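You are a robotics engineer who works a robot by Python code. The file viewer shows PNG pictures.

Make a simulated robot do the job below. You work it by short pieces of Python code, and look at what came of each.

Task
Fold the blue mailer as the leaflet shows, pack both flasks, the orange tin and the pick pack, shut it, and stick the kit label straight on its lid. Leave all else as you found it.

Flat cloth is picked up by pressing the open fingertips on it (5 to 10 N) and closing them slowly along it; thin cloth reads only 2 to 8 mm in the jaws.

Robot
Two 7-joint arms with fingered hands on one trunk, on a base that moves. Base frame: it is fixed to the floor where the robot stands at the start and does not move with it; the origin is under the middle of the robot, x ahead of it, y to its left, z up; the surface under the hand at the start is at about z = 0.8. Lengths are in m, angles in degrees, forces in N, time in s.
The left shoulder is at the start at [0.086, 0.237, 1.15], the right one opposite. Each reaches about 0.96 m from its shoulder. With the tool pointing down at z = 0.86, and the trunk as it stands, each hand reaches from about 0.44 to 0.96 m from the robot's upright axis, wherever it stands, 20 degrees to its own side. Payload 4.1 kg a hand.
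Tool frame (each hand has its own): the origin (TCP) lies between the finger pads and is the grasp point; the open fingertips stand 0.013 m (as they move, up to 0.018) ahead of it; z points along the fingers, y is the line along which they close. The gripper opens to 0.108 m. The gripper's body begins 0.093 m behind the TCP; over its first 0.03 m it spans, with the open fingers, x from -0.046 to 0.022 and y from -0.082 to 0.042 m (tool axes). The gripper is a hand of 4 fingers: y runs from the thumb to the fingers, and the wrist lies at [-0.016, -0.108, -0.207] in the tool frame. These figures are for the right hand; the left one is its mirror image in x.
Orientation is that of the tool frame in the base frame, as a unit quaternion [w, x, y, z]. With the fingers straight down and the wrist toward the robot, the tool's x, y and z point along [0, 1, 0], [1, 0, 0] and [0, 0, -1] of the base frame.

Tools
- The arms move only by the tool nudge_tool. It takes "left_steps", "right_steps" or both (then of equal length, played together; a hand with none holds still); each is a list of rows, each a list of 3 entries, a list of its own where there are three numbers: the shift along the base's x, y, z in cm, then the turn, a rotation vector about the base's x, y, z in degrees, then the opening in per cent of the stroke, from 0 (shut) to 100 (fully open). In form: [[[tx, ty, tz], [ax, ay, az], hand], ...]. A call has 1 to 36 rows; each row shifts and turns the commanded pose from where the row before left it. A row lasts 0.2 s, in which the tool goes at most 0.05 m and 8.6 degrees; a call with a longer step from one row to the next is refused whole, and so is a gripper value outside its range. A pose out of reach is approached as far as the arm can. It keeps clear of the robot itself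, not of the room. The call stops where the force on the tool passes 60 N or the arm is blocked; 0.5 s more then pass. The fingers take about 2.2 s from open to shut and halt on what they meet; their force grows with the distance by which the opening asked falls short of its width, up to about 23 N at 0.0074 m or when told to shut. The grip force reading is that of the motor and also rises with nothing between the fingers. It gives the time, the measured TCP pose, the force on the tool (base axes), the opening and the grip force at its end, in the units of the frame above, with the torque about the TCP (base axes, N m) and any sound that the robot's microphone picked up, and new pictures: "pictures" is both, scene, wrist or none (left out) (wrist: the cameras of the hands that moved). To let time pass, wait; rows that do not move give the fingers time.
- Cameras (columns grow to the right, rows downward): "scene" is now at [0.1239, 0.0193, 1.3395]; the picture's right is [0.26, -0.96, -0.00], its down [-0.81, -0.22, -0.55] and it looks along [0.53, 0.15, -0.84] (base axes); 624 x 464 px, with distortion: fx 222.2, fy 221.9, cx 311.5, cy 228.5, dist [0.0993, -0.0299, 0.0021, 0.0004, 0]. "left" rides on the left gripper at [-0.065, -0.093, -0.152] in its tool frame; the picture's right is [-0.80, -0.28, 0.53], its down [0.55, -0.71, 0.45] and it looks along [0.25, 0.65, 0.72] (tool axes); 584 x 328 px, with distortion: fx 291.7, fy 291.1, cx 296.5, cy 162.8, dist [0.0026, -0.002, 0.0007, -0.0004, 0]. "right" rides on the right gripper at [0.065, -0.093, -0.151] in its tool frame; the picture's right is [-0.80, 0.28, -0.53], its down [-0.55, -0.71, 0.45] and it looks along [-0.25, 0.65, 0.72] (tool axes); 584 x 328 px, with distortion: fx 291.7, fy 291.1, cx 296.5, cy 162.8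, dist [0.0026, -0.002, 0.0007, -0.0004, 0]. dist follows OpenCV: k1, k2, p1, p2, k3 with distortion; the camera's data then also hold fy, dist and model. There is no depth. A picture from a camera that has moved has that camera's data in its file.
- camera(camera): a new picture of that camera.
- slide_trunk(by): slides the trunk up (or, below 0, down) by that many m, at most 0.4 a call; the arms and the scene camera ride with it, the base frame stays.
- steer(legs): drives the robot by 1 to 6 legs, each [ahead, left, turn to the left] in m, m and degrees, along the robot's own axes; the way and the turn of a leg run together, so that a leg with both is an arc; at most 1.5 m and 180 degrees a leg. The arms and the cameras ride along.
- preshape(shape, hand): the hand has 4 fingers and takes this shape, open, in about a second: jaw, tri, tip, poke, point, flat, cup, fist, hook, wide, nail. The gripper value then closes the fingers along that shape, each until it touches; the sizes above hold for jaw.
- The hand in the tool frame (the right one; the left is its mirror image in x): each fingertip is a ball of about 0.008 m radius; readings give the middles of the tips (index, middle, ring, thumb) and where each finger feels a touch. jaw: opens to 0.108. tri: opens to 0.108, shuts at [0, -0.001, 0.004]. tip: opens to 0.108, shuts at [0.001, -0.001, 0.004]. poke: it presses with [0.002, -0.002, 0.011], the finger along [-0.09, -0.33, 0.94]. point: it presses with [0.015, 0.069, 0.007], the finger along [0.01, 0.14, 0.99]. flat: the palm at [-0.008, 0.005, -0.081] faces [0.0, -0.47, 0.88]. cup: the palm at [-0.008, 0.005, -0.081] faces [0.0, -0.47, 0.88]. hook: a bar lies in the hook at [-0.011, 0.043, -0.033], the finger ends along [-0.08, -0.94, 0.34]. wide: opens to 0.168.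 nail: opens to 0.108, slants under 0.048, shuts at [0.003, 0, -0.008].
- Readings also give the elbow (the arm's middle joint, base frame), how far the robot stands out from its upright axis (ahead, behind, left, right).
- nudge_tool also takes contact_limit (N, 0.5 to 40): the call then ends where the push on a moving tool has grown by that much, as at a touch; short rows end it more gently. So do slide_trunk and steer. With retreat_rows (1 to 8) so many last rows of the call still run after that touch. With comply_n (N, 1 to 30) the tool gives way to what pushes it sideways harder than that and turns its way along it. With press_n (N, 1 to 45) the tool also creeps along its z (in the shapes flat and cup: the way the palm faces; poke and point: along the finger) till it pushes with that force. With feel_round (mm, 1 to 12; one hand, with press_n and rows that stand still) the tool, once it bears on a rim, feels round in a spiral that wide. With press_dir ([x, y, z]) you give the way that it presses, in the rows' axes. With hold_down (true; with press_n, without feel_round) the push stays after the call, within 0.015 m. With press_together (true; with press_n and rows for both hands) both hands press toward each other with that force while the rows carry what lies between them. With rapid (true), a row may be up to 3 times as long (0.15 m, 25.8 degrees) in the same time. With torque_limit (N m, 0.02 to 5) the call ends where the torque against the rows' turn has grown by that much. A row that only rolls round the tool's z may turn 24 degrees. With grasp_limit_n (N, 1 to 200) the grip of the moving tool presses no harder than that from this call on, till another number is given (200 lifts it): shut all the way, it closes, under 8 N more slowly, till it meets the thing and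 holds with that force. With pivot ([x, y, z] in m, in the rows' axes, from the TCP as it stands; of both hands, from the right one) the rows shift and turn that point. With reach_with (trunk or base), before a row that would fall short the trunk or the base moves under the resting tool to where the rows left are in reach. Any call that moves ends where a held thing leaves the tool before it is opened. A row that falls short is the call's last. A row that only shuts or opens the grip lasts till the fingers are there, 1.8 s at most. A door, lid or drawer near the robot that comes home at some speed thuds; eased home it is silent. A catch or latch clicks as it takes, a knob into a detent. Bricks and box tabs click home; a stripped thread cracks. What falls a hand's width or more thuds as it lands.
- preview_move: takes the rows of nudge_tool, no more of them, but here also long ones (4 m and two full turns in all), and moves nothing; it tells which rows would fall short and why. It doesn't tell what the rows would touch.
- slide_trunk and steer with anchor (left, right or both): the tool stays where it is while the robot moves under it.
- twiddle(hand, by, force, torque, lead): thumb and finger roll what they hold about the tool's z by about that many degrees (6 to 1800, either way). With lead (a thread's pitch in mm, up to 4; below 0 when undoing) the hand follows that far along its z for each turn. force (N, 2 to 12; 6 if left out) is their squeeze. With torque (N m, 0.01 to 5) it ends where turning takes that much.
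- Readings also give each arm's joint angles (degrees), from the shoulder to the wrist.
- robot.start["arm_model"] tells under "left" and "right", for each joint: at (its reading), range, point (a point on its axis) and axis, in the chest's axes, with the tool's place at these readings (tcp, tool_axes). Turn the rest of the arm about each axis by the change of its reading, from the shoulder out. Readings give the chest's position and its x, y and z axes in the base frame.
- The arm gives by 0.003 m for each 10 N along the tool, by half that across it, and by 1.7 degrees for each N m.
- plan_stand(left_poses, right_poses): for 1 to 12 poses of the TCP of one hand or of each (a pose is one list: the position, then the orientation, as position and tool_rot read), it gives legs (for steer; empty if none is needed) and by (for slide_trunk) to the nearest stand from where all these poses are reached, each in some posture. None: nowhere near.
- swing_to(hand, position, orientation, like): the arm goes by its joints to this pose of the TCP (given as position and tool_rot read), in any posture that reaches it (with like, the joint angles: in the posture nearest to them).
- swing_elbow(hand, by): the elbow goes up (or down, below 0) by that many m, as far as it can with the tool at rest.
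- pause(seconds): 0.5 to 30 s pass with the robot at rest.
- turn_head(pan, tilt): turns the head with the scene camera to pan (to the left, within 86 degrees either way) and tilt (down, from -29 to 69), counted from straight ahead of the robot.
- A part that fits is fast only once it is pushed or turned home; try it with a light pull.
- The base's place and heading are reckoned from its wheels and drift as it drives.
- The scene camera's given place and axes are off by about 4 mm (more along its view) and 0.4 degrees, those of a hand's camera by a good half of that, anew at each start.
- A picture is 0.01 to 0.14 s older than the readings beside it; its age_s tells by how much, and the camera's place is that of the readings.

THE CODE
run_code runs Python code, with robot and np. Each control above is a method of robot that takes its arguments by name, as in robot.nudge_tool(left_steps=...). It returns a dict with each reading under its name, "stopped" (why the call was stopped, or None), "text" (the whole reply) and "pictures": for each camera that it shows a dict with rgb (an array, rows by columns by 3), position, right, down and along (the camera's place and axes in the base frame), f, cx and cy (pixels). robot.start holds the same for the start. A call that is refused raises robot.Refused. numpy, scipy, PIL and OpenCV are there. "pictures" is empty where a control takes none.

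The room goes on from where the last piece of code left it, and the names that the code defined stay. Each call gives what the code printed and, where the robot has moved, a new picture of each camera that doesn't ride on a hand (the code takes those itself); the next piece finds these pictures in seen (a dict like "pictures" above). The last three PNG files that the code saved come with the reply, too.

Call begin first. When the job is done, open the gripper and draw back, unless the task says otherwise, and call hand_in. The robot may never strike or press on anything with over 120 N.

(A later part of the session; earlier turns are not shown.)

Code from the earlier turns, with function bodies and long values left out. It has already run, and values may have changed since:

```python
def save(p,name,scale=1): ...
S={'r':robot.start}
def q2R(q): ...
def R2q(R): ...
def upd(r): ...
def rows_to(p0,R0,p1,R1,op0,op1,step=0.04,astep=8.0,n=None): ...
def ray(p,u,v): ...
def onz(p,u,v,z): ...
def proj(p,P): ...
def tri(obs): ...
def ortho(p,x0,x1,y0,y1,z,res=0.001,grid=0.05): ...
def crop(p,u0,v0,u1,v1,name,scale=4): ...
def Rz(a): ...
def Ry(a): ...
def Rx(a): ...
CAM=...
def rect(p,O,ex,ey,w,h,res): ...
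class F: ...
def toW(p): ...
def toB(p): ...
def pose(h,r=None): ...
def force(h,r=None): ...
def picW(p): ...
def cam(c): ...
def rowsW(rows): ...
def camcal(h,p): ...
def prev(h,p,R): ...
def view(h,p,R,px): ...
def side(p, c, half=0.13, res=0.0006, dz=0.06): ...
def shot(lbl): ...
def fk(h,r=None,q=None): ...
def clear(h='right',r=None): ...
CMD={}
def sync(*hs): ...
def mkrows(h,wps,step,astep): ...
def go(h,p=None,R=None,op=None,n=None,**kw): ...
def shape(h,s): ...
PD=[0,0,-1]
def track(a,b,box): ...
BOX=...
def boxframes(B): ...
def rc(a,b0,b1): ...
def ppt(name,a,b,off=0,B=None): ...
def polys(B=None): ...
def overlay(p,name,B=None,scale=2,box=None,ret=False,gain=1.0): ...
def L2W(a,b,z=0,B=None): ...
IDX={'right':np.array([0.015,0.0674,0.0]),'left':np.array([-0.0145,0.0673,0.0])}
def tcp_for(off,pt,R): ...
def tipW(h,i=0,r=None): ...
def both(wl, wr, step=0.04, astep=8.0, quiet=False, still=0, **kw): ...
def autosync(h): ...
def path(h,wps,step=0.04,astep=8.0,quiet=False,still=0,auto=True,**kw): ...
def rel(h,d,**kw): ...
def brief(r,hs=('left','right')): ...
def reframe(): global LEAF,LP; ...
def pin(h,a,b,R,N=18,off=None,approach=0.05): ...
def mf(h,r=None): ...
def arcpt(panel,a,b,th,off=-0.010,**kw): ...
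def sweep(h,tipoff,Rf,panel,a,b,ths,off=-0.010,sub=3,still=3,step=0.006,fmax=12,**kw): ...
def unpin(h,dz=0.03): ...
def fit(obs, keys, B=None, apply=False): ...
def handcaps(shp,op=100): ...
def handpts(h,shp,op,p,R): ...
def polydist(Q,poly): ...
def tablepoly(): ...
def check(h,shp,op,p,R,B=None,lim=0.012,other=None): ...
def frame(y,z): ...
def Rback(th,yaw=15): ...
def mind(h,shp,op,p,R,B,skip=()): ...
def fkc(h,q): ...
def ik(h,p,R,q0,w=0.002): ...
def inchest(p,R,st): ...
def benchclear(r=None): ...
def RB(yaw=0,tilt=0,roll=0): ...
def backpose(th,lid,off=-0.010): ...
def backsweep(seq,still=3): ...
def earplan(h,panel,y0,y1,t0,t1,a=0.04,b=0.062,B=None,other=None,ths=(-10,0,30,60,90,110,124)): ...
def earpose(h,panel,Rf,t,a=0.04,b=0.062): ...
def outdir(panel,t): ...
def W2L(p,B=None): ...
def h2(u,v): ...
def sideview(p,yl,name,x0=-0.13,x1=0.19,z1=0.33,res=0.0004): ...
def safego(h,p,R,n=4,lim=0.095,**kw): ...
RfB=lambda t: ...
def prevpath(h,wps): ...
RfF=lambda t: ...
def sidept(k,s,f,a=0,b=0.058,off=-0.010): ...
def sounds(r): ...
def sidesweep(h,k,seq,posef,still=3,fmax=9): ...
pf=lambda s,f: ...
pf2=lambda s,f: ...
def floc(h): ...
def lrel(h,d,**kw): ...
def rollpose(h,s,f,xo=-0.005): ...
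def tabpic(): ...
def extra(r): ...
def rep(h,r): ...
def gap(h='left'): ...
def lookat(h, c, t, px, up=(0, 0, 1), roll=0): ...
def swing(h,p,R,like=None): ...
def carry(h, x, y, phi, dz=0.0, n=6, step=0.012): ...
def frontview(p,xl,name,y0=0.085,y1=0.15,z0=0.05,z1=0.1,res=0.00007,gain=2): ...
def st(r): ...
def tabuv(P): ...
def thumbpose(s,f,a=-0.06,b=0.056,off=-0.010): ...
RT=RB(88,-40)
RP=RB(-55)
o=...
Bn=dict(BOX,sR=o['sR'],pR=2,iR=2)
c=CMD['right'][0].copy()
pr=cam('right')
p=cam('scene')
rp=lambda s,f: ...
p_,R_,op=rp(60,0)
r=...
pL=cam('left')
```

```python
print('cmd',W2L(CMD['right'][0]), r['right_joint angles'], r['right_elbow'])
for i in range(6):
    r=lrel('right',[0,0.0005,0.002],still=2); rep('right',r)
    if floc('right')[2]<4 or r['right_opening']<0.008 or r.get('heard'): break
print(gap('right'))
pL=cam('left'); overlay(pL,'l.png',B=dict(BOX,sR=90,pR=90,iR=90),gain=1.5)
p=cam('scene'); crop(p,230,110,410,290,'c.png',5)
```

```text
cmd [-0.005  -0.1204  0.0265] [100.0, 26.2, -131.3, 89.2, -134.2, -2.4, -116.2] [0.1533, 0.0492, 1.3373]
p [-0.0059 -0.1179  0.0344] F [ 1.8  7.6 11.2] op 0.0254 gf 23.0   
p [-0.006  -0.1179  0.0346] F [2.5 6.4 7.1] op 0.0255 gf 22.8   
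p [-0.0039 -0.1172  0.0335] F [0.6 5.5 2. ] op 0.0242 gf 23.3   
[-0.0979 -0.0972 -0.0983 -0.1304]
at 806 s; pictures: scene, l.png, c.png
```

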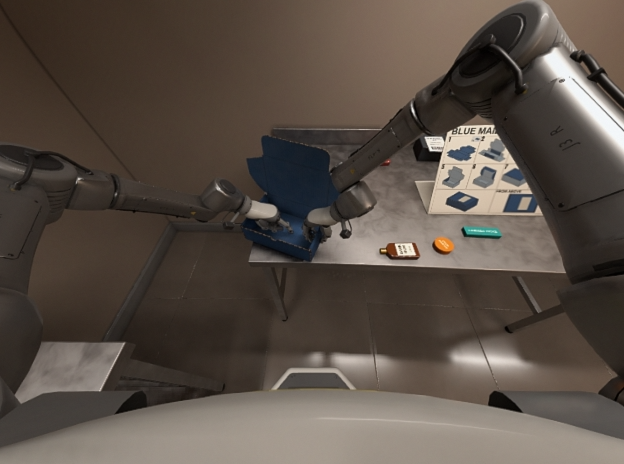

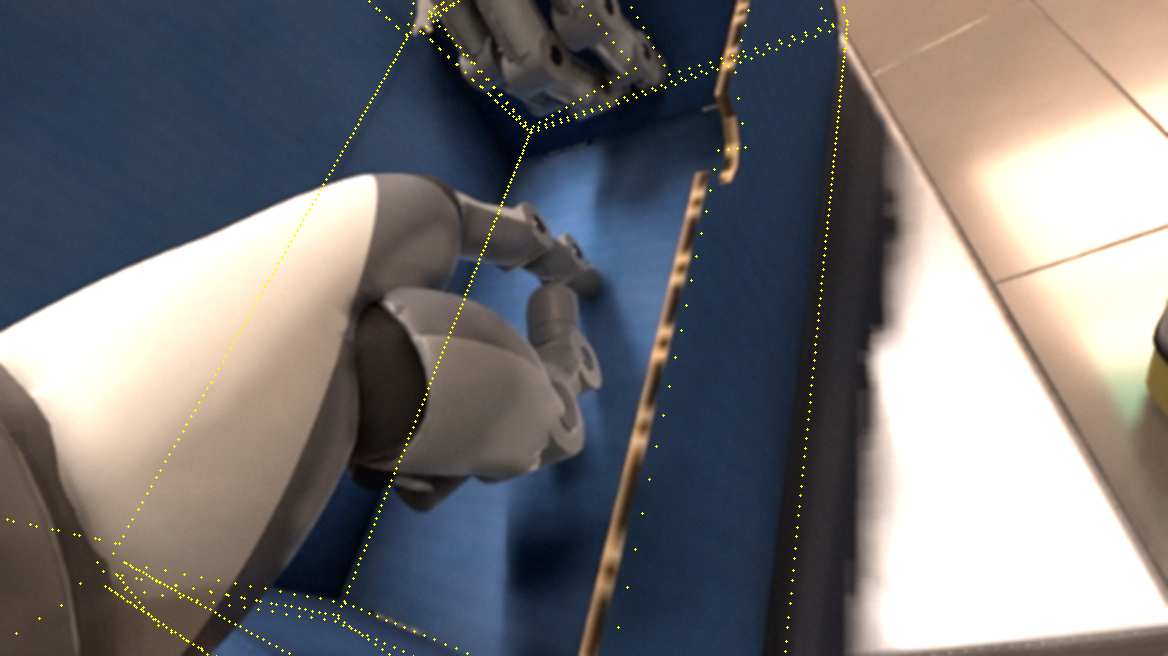

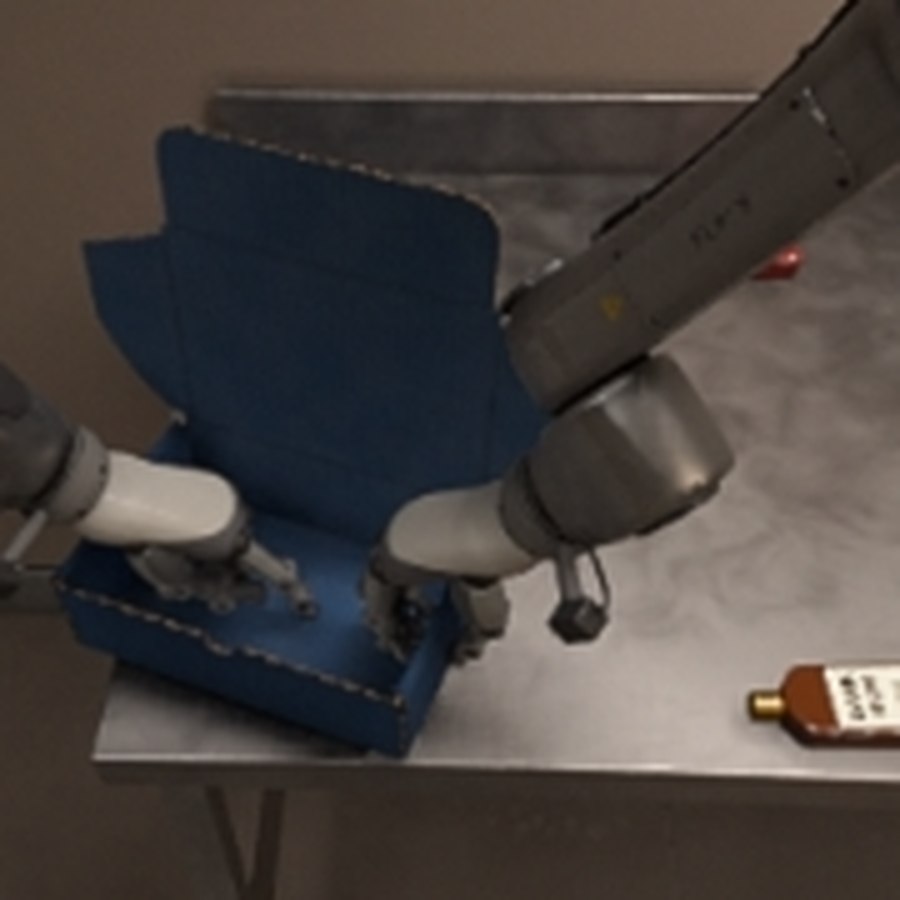

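```python
for i in range(7):
    r=lrel('right',[0,0.0,0.0012],still=2); rep('right',r)
    if floc('right')[2]<-7 or r['right_opening']<0.014 or r.get('heard'): break
print(gap('right'))
pL=cam('left'); overlay(pL,'l.png',B=dict(BOX,sR=90,pR=90,iR=90),gain=1.5)
```

```text
p [-0.0068 -0.1185  0.0338] F [ 1.   3.9 -0. ] op 0.0213 gf 22.7   
p [-0.0045 -0.1187  0.0346] F [ 1.3  3.1 -0. ] op 0.0186 gf 22.8   
p [-0.0045 -0.1192  0.0347] F [1.8 1.9 0.1] op 0.0173 gf 23.4   
p [-0.0052 -0.1222  0.0353] F [ 1.6 -1.2 -1.7] op 0.0107 gf 22.7   
[-0.1117 -0.1114 -0.1097 -0.1306]
at 810 s; pictures: scene, l.png
```

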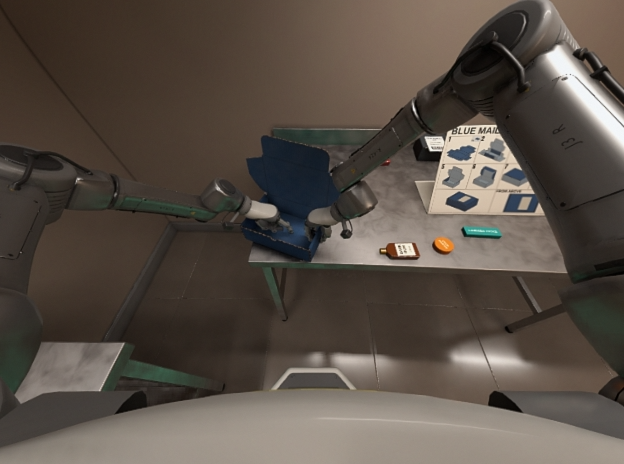

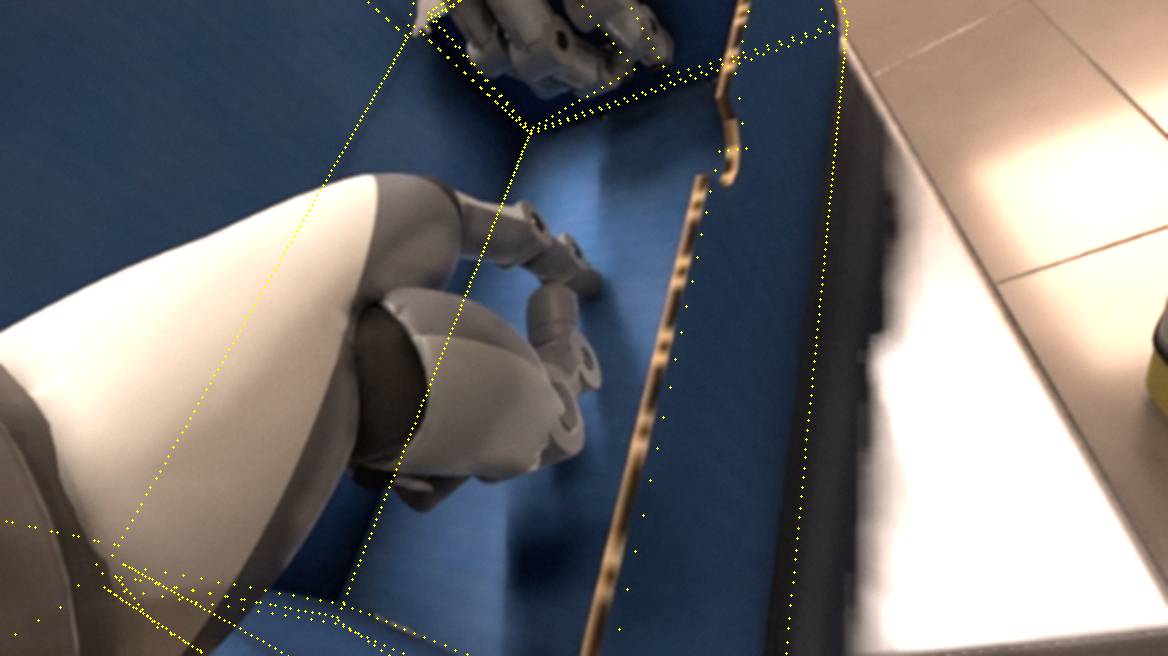

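```python
r=go('right',n=1,still=2,auto=False,quiet=True); rep('right',r); print(gap('right'))
for i in range(6):
    r=lrel('right',[0,0.0,-0.0015],still=2); rep('right',r)
    if floc('right')[2]>10 or r.get('heard'): break
print(gap('right'))
pL=cam('left'); crop(pL,200,0,440,110,'l.png',5)
```

```text
p [-0.0051 -0.122   0.0354] F [ 1.7 -2.4 -0.8] op 0.0097 gf 23.0   
[-0.1114 -0.1112 -0.1113 -0.1313]
p [-0.005  -0.1217  0.0352] F [ 0.8 -3.7  0.3] op 0.0096 gf 22.9   
p [-0.005  -0.1216  0.0345] F [ 2.  -4.1  0.1] op 0.0092 gf 23.3   
p [-0.0048 -0.1196  0.0336] F [ 0.2 -5.2  4.1] op 0.0091 gf 22.8   
p [-0.0048 -0.1197  0.0333] F [ 1.5 -3.9  6.6] op 0.0089 gf 22.7   
p [-0.0047 -0.1195  0.0331] F [-0.3 -4.4  9.4] op 0.0089 gf 23.4   
p [-0.0055 -0.1198  0.0337] F [-0.9 -5.  11.6] op 0.0089 gf 22.7   
[-0.1094 -0.1098 -0.1102 -0.1298]
at 818 s; pictures: scene, l.png
```

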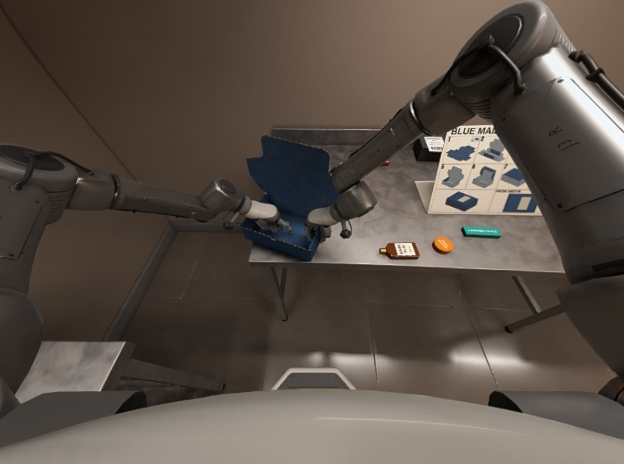

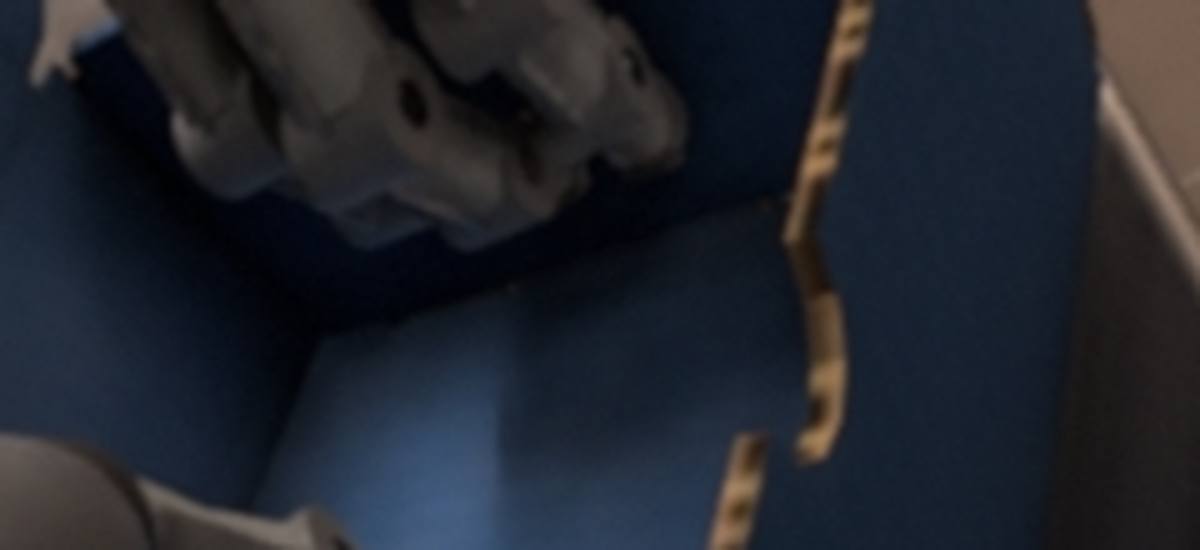

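```python
r=lrel('right',[0,-0.002,0.004],still=2); rep('right',r); print(r['right_fingertips'],r['right_touch'],gap('right'))
unpin('left',0.05)
r=S['r']; rep('right',r); print(gap('right'))
pL=cam('left'); overlay(pL,'l.png',B=dict(BOX,sR=90,pR=90,iR=90),gain=1.5)
pp=pose('right')
Bf=dict(BOX,sR=90,pR=90,iR=90)
for yaw,tilt in [(-8,4),(8,4),(-30,0),(-45,0),(-20,10)]:
  for x in (-0.06,0.05):
    R_=RB(yaw,tilt); p_=tcp_for(IDX['left'],L2W(x,-0.119,0.079+0.011),R_)
    print(yaw,tilt,x,check('left','point',100,p_,R_,B=Bf,other=('right','jaw',5,pp[0],pp[1])))
```

```text
p [-0.0054 -0.1202  0.0333] F [ 0.4 -0.9  3.3] op 0.0089 gf 22.9   
[[0.009, 0.0105, 0.0047], [-0.0089, 0.0098, 0.0023], [-0.0277, 0.0095, -0.0008], [0.0019, -0.0104, 0.0007]] [[0.0089, 0.0044, 0.0039], [-0.0087, 0.0056, 0.0031], [-0.0275, 0.0033, 0.0006], [0.0014, -0.0042, 0.0006]] [-0.1098 -0.1104 -0.1106 -0.1306]
p [-0.005  -0.1197  0.0333] F [-0.  -1.1  3.6] op 0.0090 gf 23.2   
[-0.1093 -0.1099 -0.1101 -0.1301]
-8 4 -0.06 pR/index2 1, iR/index2 3, sR/index2 4, efR/index2 8, OTHER palm/index0 27
-8 4 0.05 OTHER palm/thumb1 -26, pR/index2 1, iR/index2 3, sR/index2 4, ebR/index2 4
8 4 -0.06 pR/index2 1, iR/index2 3, sR/index2 4, efR/index2 8, OTHER palm/index0 27
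8 4 0.05 OTHER palm/mid0 -25, pR/index2 1, iR/index2 3, sR/index2 4, ebR/index2 4
-30 0 -0.06 pR/index2 2, iR/index2 3, sR/index2 4, efR/index2 8, OTHER palm/index0 29
-30 0 0.05 OTHER palm/thumb1 -23, pR/index2 2, iR/index2 3, sR/index2 4, ebR/index2 4
-45 0 -0.06 pR/index2 2, iR/index2 3, sR/index2 4, efR/index2 8, OTHER index0/ring0 20
-45 0 0.05 OTHER palm/thumb2 -19, pR/index2 2, iR/index2 3, sR/index2 4, ebR/index2 4
-20 10 -0.06 pR/index2 1, iR/index2 3, sR/index2 4, efR/index2 8, OTHER palm/index0 23
-20 10 0.05 OTHER palm/thumb1 -26, pR/index2 1, iR/index2 3, sR/index2 4, ebR/index2 4
at 821 s; pictures: scene, l.png
```

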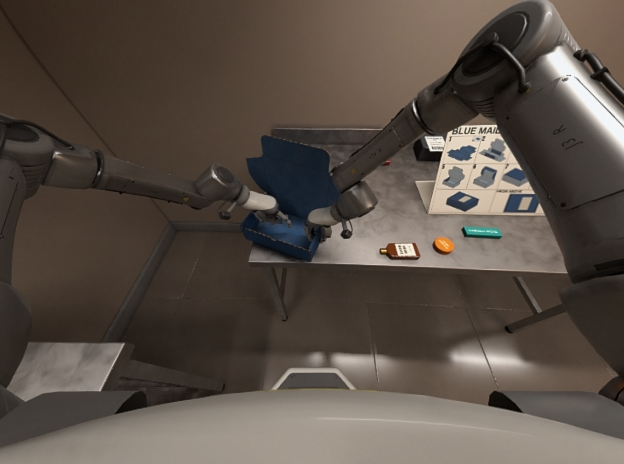

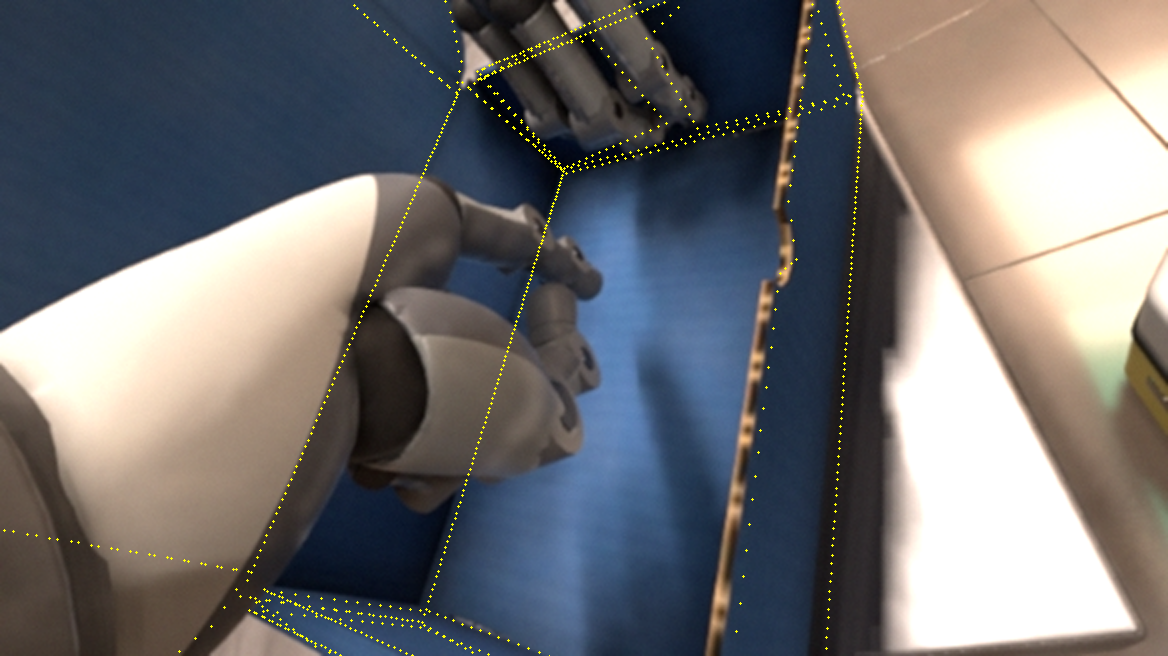

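```python
for tilt,yaw,pt in [(-15,-55,(-0.01,0.0,0.10)),(10,-60,(0.0,0.0,0.06)),(15,-70,(0.0,-0.01,0.05)),(20,-70,(0.0,-0.01,0.06))]:
    R_=RB(yaw,tilt); p_=tcp_for(IDX['left'],L2W(*pt),R_)
    co,A=CAM['left']; c=p_+R_.apply(co)
    pic=dict(pL,position=c,right=R_.apply(A[0]),down=R_.apply(A[1]),along=R_.apply(A[2]))
    print(tilt,yaw,W2L(c),np.round(proj(pic,[L2W(0.04,-0.119,0.003),L2W(-0.04,-0.119,0.003)])),check('left','point',100,p_,R_,B=Bf,other=('right','jaw',5,pp[0],pp[1])))
for c,px in [((-0.03,0.09,0.2),(440,120)),((-0.05,0.05,0.2),(450,100)),((-0.0,0.12,0.16),(450,150))]:
  for roll in (0,-30,30):
    p_,R_=lookat('left',L2W(*c),L2W(0,-0.119,0.003),px,roll=roll)
    print(c,roll,W2L(p_),check('left','point',100,p_,R_,B=Bf,other=('right','jaw',5,pp[0],pp[1])))
```

```text
-15 -55 [-0.1638  0.1304  0.2058] [[341. 129.]
 [401. 114.]] 
10 -60 [-0.1103  0.0888  0.2383] [[293.  68.]
 [362.  49.]] 
15 -70 [-0.0877  0.0815  0.2391] [[267.  74.]
 [336.  45.]] 
20 -70 [-0.0819  0.0656  0.2585] [[265.  71.]
 [334.  43.]] 
(-0.03, 0.09, 0.2) 0 [ 0.0864 -0.0174  0.0937] lid/ring0 -13, lid/ring2 -9, lid/ring1 -4, lid/palm -3, lid/mid0 -1, lid/mid1 0, lid/mid2 5, lid/index2 7, lid/index1 12, OTHER palm/index1 20
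(-0.03, 0.09, 0.2) -30 [0.0713 0.0155 0.0565] lid/palm -18, lid/mid0 -12, lid/index1 -11, lid/mid1 -10, lid/index2 -9, lid/ring2 -9, back/index2 -8, lid/index0 -7, lid/ring1 -5, back/index1 -4, back/ring1 1, back/ring2 3, lid/ring0 3, lid/mid2 4, back/mid1 4, lid/thumb2 5, back/mid0 5, back/mid2 7, lid/neck 10, back/thumb2 10
(-0.03, 0.09, 0.2) 30 [ 0.075  -0.0529  0.1296] OTHER palm/index1 -16
(-0.05, 0.05, 0.2) 0 [ 0.0854 -0.0234  0.0875] lid/ring0 -12, lid/ring2 -9, lid/ring1 -8, lid/index2 -4, lid/mid0 -3, lid/mid1 -2, lid/palm 1, lid/index1 1, back/index2 6, lid/mid2 7, OTHER palm/index0 17
(-0.05, 0.05, 0.2) -30 [0.0627 0.0128 0.0506] lid/palm -18, back/index1 -11, lid/index1 -11, lid/ring1 -10, back/index2 -8, lid/ring0 -7, lid/mid0 -6, lid/index0 -6, lid/mid1 -5, lid/ring2 -4, back/ring1 -3, lid/index2 -2, back/mid0 -2, back/ring2 -1, back/mid1 -1, back/ring0 3, lid/thumb2 8, back/thumb2 9, back/index0 9
(-0.05, 0.05, 0.2) 30 [ 0.0799 -0.0668  0.1233] OTHER palm/index0 -15, lid/ring1 11
(-0.0, 0.12, 0.16) 0 [ 0.094  -0.0279  0.0848] lid/palm -17, lid/ring0 -12, lid/neck -10, wL/wrist -10, lid/mid1 -8, lid/mid0 -8, lid/mid2 -7, lid/wrist -3, wL/neck -2, lid/ring2 4, lid/thumb0 6, lid/ring1 6, lid/index2 10, lid/thumb1 11, tuck/wrist 12, OTHER palm/index1 21
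(-0.0, 0.12, 0.16) -30 [ 0.0906 -0.0008  0.0434] lid/neck -24, wL/neck -19, lid/palm -18, wL/wrist -18, lid/index0 -12, lid/thumb2 -10, lid/thumb1 -7, back/thumb1 -6, lid/mid2 -5, back/thumb2 -4, lid/index1 -2, lid/thumb0 -2, wL/palm -2, back/mid1 -1, back/mid2 -1, lid/mid1 -1, back/thumb0 -1, lid/index2 3, back/index2 4, back/index1 5, lid/mid0 6, lid/wrist 8, back/mid0 10
(-0.0, 0.12, 0.16) 30 [ 0.0723 -0.0524  0.122 ] OTHER palm/index2 -20
at 821 s; pictures: none, as the robot has not moved
```

```python
R_=RB(-15,3)
wps=[(tcp_for(IDX['left'],L2W(-0.01,-0.01,0.14),RP),RP),(tcp_for(IDX['left'],L2W(-0.06,-0.05,0.14),R_),R_),(tcp_for(IDX['left'],L2W(-0.06,-0.1175,0.11),R_),R_)]
for w in wps: print(check('left','point',100,*w,B=Bf,other=('right','jaw',5,pp[0],pp[1])))
print(prevpath('left',wps))
r=path('left',wps,quiet=True); rep('left',r); print(W2L(tipW('left')),r['left_joint angles'])
pL=cam('left'); overlay(pL,'l.png',B=Bf,gain=1.5)
pr=cam('right'); overlay(pr,'r.png',B=Bf,gain=1.5)
```

```text
OTHER palm/index1 26
every row is in reach
p [-0.123  -0.087   0.1111] F [-0.1  0.4  0.3] op 0.0000 gf 0.1   
[-0.0625 -0.1193  0.1081] [98.1, 44.5, -134.6, 133.3, 5.5, -46.3, 117.8]
at 824 s; pictures: scene, l.png, r.png
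```

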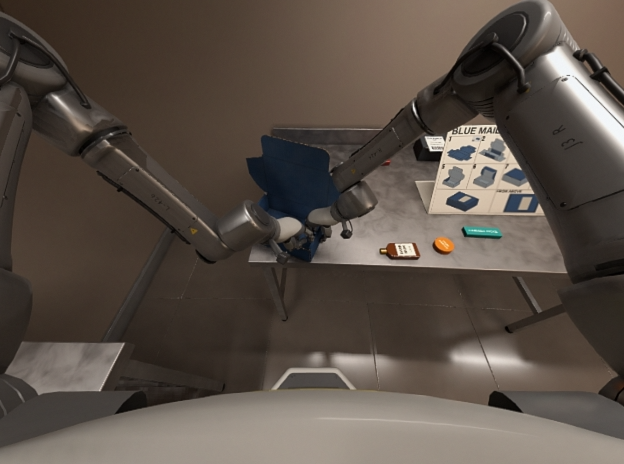

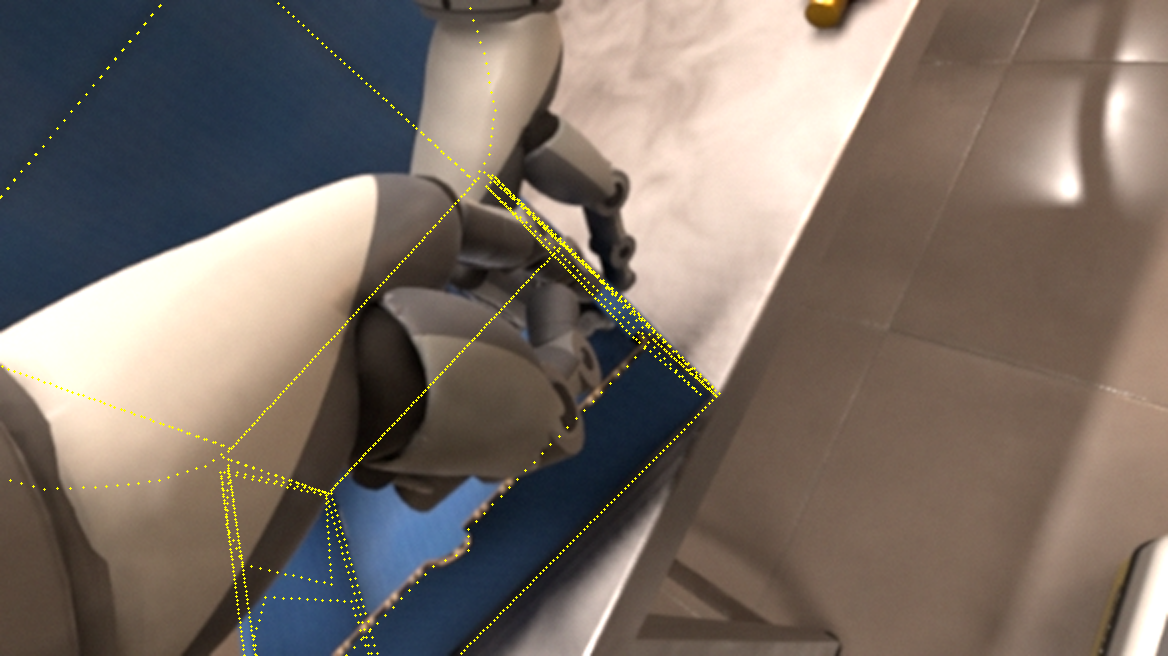

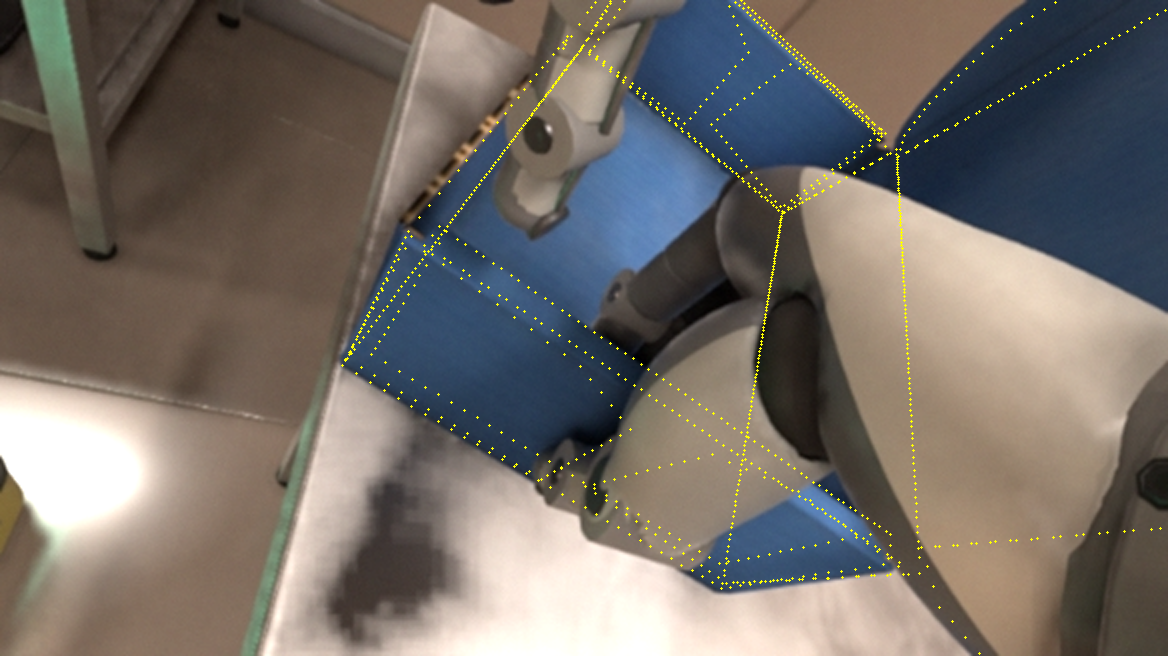

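```python
r=lrel('left',[0.003,0.0005,-0.035],step=0.003,contact_limit=1.5); rep('left',r); print(W2L(tipW('left')),r.get('left_touch'), W2L(pose('left')[0]+pose('left')[1].apply(r['left_touch'][0])) if r.get('left_touch') else None)
pr=cam('right'); crop(pr,170,60,350,200,'r.png',6)
```

```text
p [-0.1193 -0.0854  0.0895] F [ 0.2 -0.6  0.6] op 0.1036 gf 0.1 ['heard: click, click, click, click, click, click, click, click'] stopped in row 10 (left hand): the force on the tool changed by as much as was asked; the commanded pose now lies on the row's line, as far along as the tool got {'heard': 'click, click, click, click, click, click, click, click', 'stopped in row 10 (left hand)': "the force on the tool changed by as much as was asked; the commanded pose now lies on the row's line, as far along as the tool got"}
[-0.0577 -0.1174  0.0867] None None
at 826 s; pictures: scene, r.png
```

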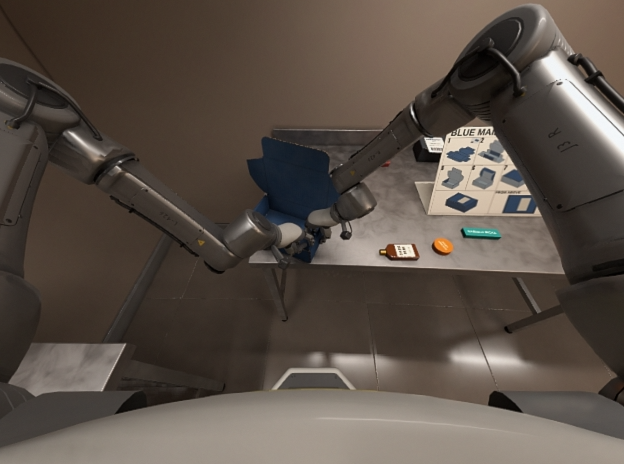

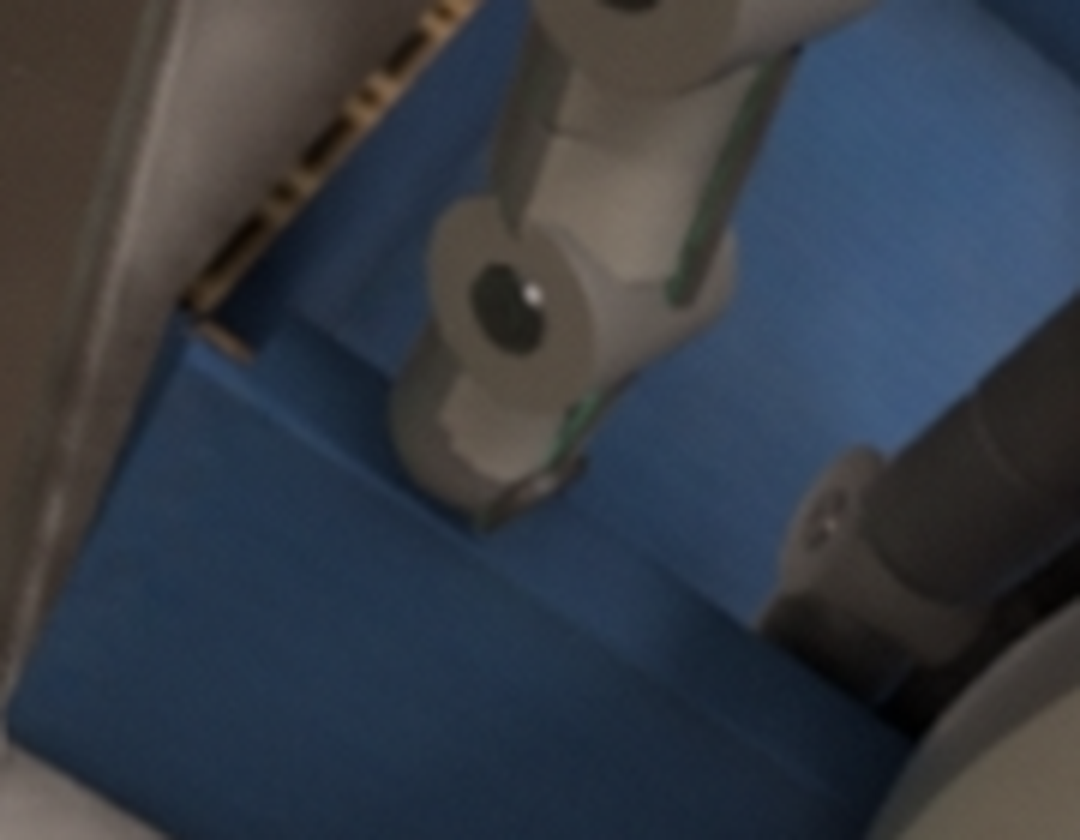

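```python
r=go('right',op=0,n=1,still=2,auto=False,quiet=True,grasp_limit_n=8); rep('right',r)
for N in (5,10,16):
    r=go('left',n=5,press_n=N,press_dir=PD,hold_down=True,auto=False,quiet=True); print(N,W2L(tipW('left')),np.round(floc('left'),1),np.round(floc('right'),1),r.get('heard'),r['stopped'],r['right_opening'])
pr=cam('right'); crop(pr,170,60,350,200,'r.png',6)
```

```text
p [-0.0044 -0.1202  0.0338] F [-0.5  0.1  2.2] op 0.0111 gf 8.6   
5 [-0.0569 -0.1181  0.0858] [-1.1 -0.1  3. ] [-0.3  0.5  2.8] None None 0.0087
10 [-0.0593 -0.1192  0.0841] [-2.1  0.4  8.6] [0.3 0.3 3.1] None None 0.0082
16 [-0.0582 -0.1195  0.0839] [-3.9  1.3 13.6] [0.6 0.  3.4] None None 0.0082
at 832 s; pictures: scene, r.png
```

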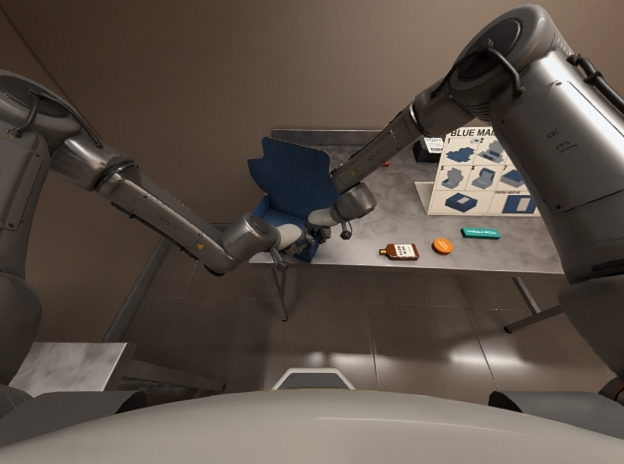

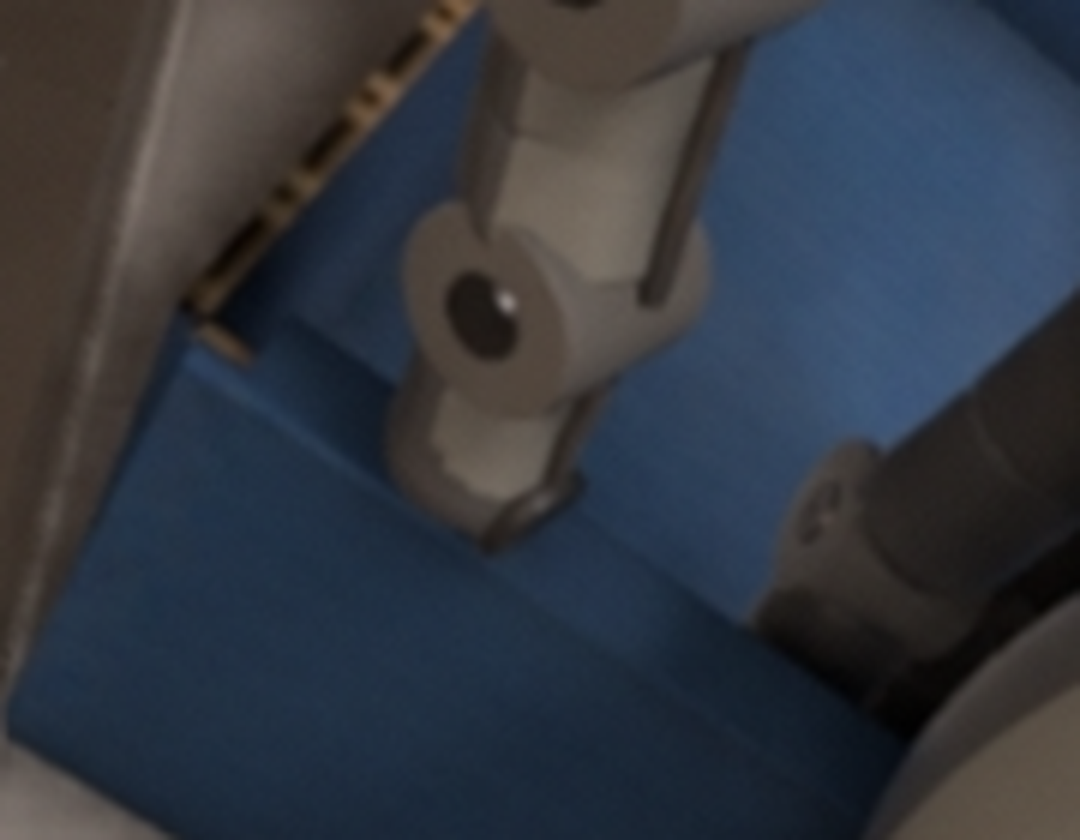

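```python
r=go('left',n=5,press_n=21,press_dir=PD,hold_down=True,auto=False,quiet=True); print(W2L(tipW('left')),np.round(floc('left'),1),r.get('heard'))
for i in range(2):
    r=upd(robot.pause(seconds=22)); print(W2L(tipW('left')),np.round(floc('left'),1),r.get('heard'))
for N in (12,6,2):
    r=go('left',n=5,press_n=N,press_dir=PD,hold_down=True,auto=False,quiet=True); print(N,W2L(tipW('left')),np.round(floc('left'),1),np.round(floc('right'),1),r.get('heard'),r['stopped'],r['right_opening'])
unpin('left',0.025); print(S['r'].get('heard'))
r=go('right',op=15,n=3,still=4,auto=False,quiet=True); rep('right',r); print(gap('right'),r.get('right_touch'))
r=go('right',op=30,n=3,still=4,auto=False,quiet=True); rep('right',r); print(gap('right'),r.get('right_touch'))
pr=cam('right'); overlay(pr,'r.png',B=Bf,gain=1.5)
```

```text
[-0.058  -0.1191  0.0843] [-6.4  2.1 19.3] None
[-0.0574 -0.1203  0.0852] [-3.9  0.6 20.9] None
[-0.0573 -0.1204  0.0852] [-2.4  0.2 20.5] None
12 [-0.0563 -0.1194  0.0834] [ 0.6 -0.9 14.1] [0.1 0.8 1.2] None None 0.0073
6 [-0.0564 -0.1197  0.0838] [ 1.6 -1.6  8.3] [-1.   0.8  1.2] None None 0.0083
2 [-0.0609 -0.1186  0.0846] [ 1.7 -1.8  4.5] [-1.4  0.4  1.7] None None 0.0071
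None
p [-0.0044 -0.121   0.0331] F [-0.1  0.1  0.4] op 0.0166 gf 0.1   
[-0.1054 -0.1048 -0.1053 -0.1372] None
p [-0.0043 -0.121   0.0331] F [-0.1 -0.   0. ] op 0.0317 gf 0.1   
[-0.0979 -0.0985 -0.0955 -0.1466] None
at 888 s; pictures: scene, r.png
```

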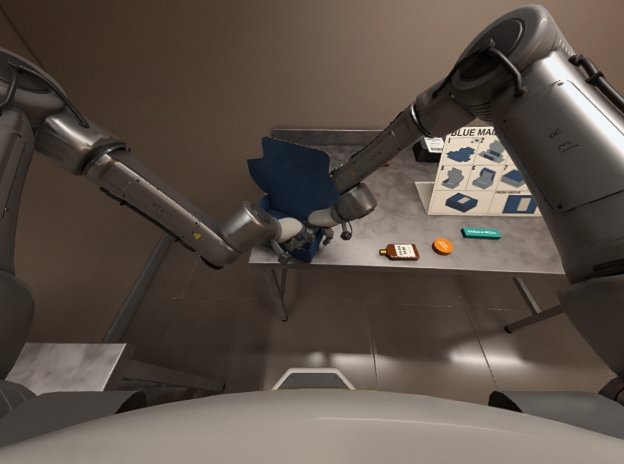

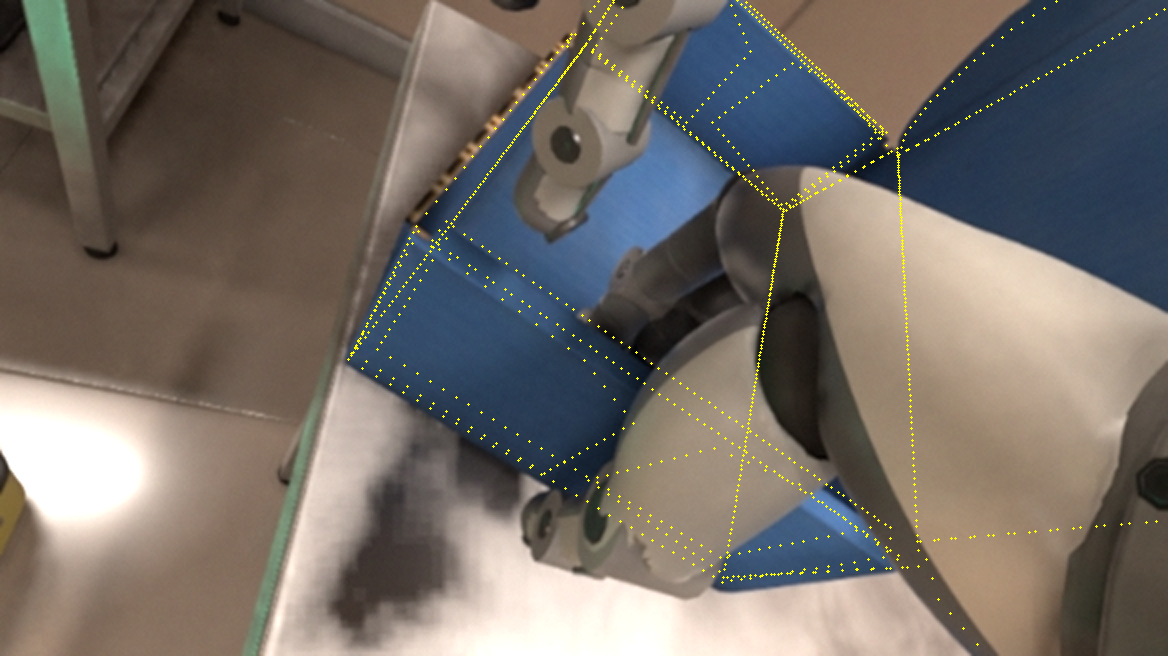

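```python
BOX.update(sR=90,pR=90,iR=90)
RP=RB(-55)
wps=[(tcp_for(IDX['left'],L2W(-0.06,-0.05,0.14),RB(-15,3)),RB(-15,3)),(tcp_for(IDX['left'],L2W(-0.0,0.0,0.13),RP),RP)]
r=path('left',wps,quiet=True)
r=lrel('right',[0,0,0.085],step=0.02); rep('right',r)
r=lrel('right',[-0.02,-0.03,0.02],step=0.02)
go('left',tcp_for(IDX['left'],L2W(0.0,-0.0,0.06),RP),RP,quiet=True)
pL=cam('left'); save(dict(pL,rgb=np.clip(pL['rgb']*1.6,0,255).astype(np.uint8)),'l.png',2)
pr=cam('right'); save(dict(pr,rgb=np.clip(pr['rgb']*1.4,0,255).astype(np.uint8)),'r.png',2)
```

```text
p [-0.0053 -0.1212  0.1194] F [0.5 0.4 0. ] op 0.0317 gf 0.0
at 893 s; pictures: scene, l.png, r.png
```

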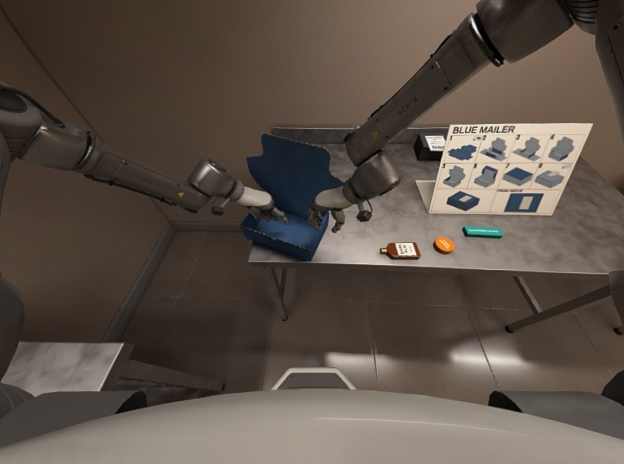

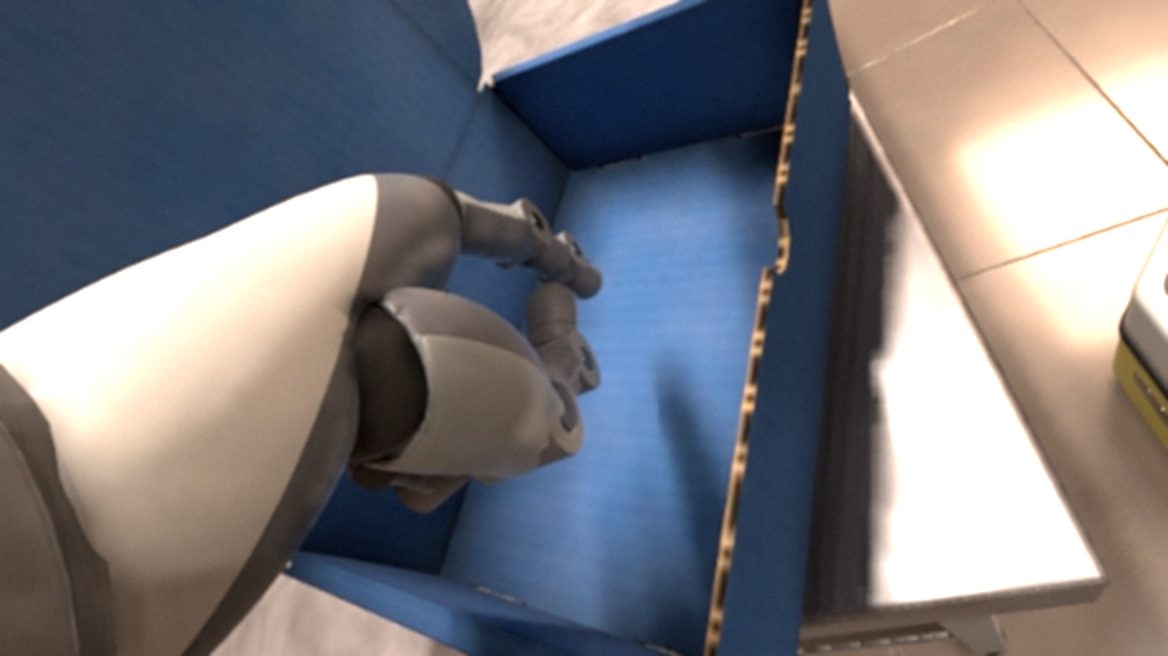

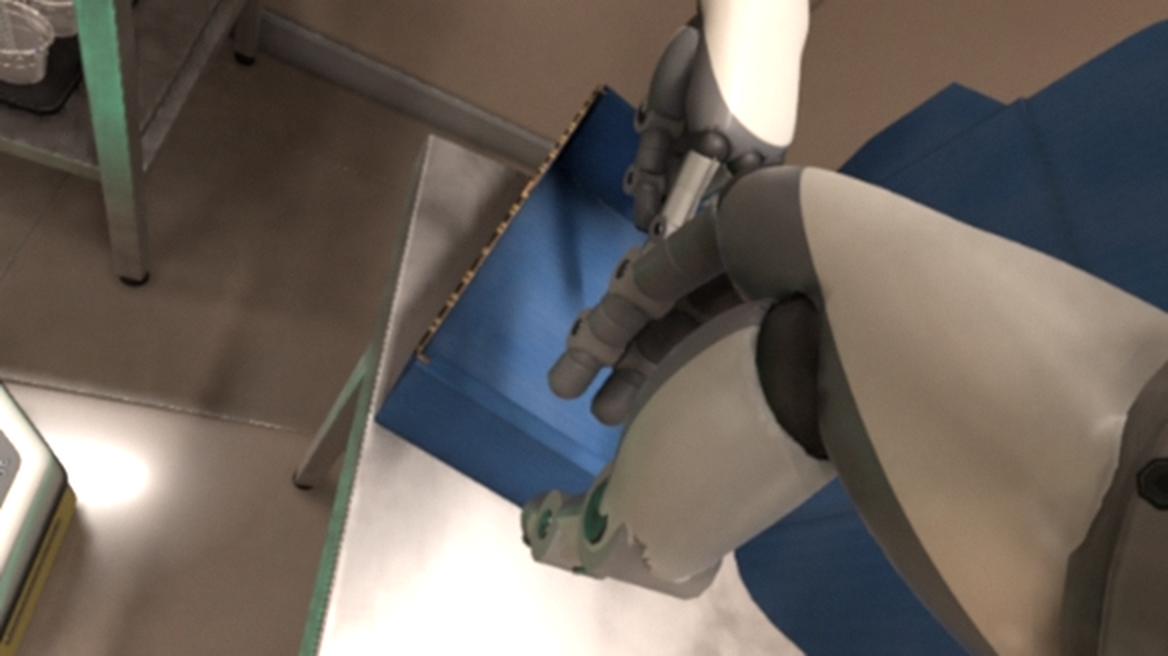

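```python
crop(dict(pL,rgb=np.clip(pL['rgb']*2.2,0,255).astype(np.uint8)),260,30,420,110,'c.png',7)
go('left',tcp_for(IDX['left'],L2W(-0.01,0.02,0.16),RP),RP,quiet=True)
lrel('left',[-0.08,0.10,0.03])
R_=RB(90,2)
go('right',L2W(-0.005,-0.121,0.11),R_,op=30,quiet=True)
r=go('right',L2W(-0.005,-0.121,0.03),R_,quiet=True,step=0.015,contact_limit=4); rep('right',r)
r=go('right',op=0,n=2,still=6,grasp_limit_n=20,auto=False,quiet=True); rep('right',r); print(gap('right'))
for t in [(0.65,0.06,-15),(0.665,0.02,2)]:
    r=carry('right',*t)
    if r is None or r['stopped']: break
    print(clear(), r['right_joint angles'])
p=cam('scene'); overlay(p,'s.png',box=(200,110,440,310),scale=4)
```

```text
p [-0.0054 -0.1226  0.0296] F [-0.  -0.8  0.3] op 0.0317 gf 0.0   
p [-0.0053 -0.1227  0.0296] F [-0.1  0.  -0. ] op 0.0067 gf 19.7   
[-0.1143 -0.1146 -0.1157 -0.1345]
t=905.1 stopped=None
 right p=[ 0.6126 -0.057   0.8307] rv=[-0.7  1.7 75.3] F=[-0.4  0.4 -0.1] T=[0.06 0.01 0.03] op=0.0064 gf=20.5 leaf=0.36
  right_mean force: [-0.15  0.27  0.29]
  right_touch: [[0.0074, 0.0044, 0.0035], [-0.0088, 0.0028, 0.0039], [-0.0265, 0.0007, 0.0003], [0.0001, -0.0055, 0.0019]]
0.3570256666206024 [101.9, 22.9, -141.2, 78.4, -140.9, -19.5, -110.5]
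t=907.2 stopped=None
 right p=[ 0.6639 -0.1001  0.831 ] rv=[-1.1  1.6 92.2] F=[-0.3 -1.2  0.1] T=[0.02 0.02 0.03] op=0.0060 gf=19.8 leaf=0.28
  right_mean force: [ 0.49 -0.19  0.37]
  right_touch: [[0.0092, 0.0038, 0.003], [-0.0078, 0.0016, 0.0032], [-0.0272, -0.0005, -0.0001], [0.0, -0.0063, 0.0019]]
0.28106947200073645 [97.0, 20.8, -144.6, 59.4, -154.2, -42.6, -110.8]
at 907 s; pictures: scene, c.png, s.png
```

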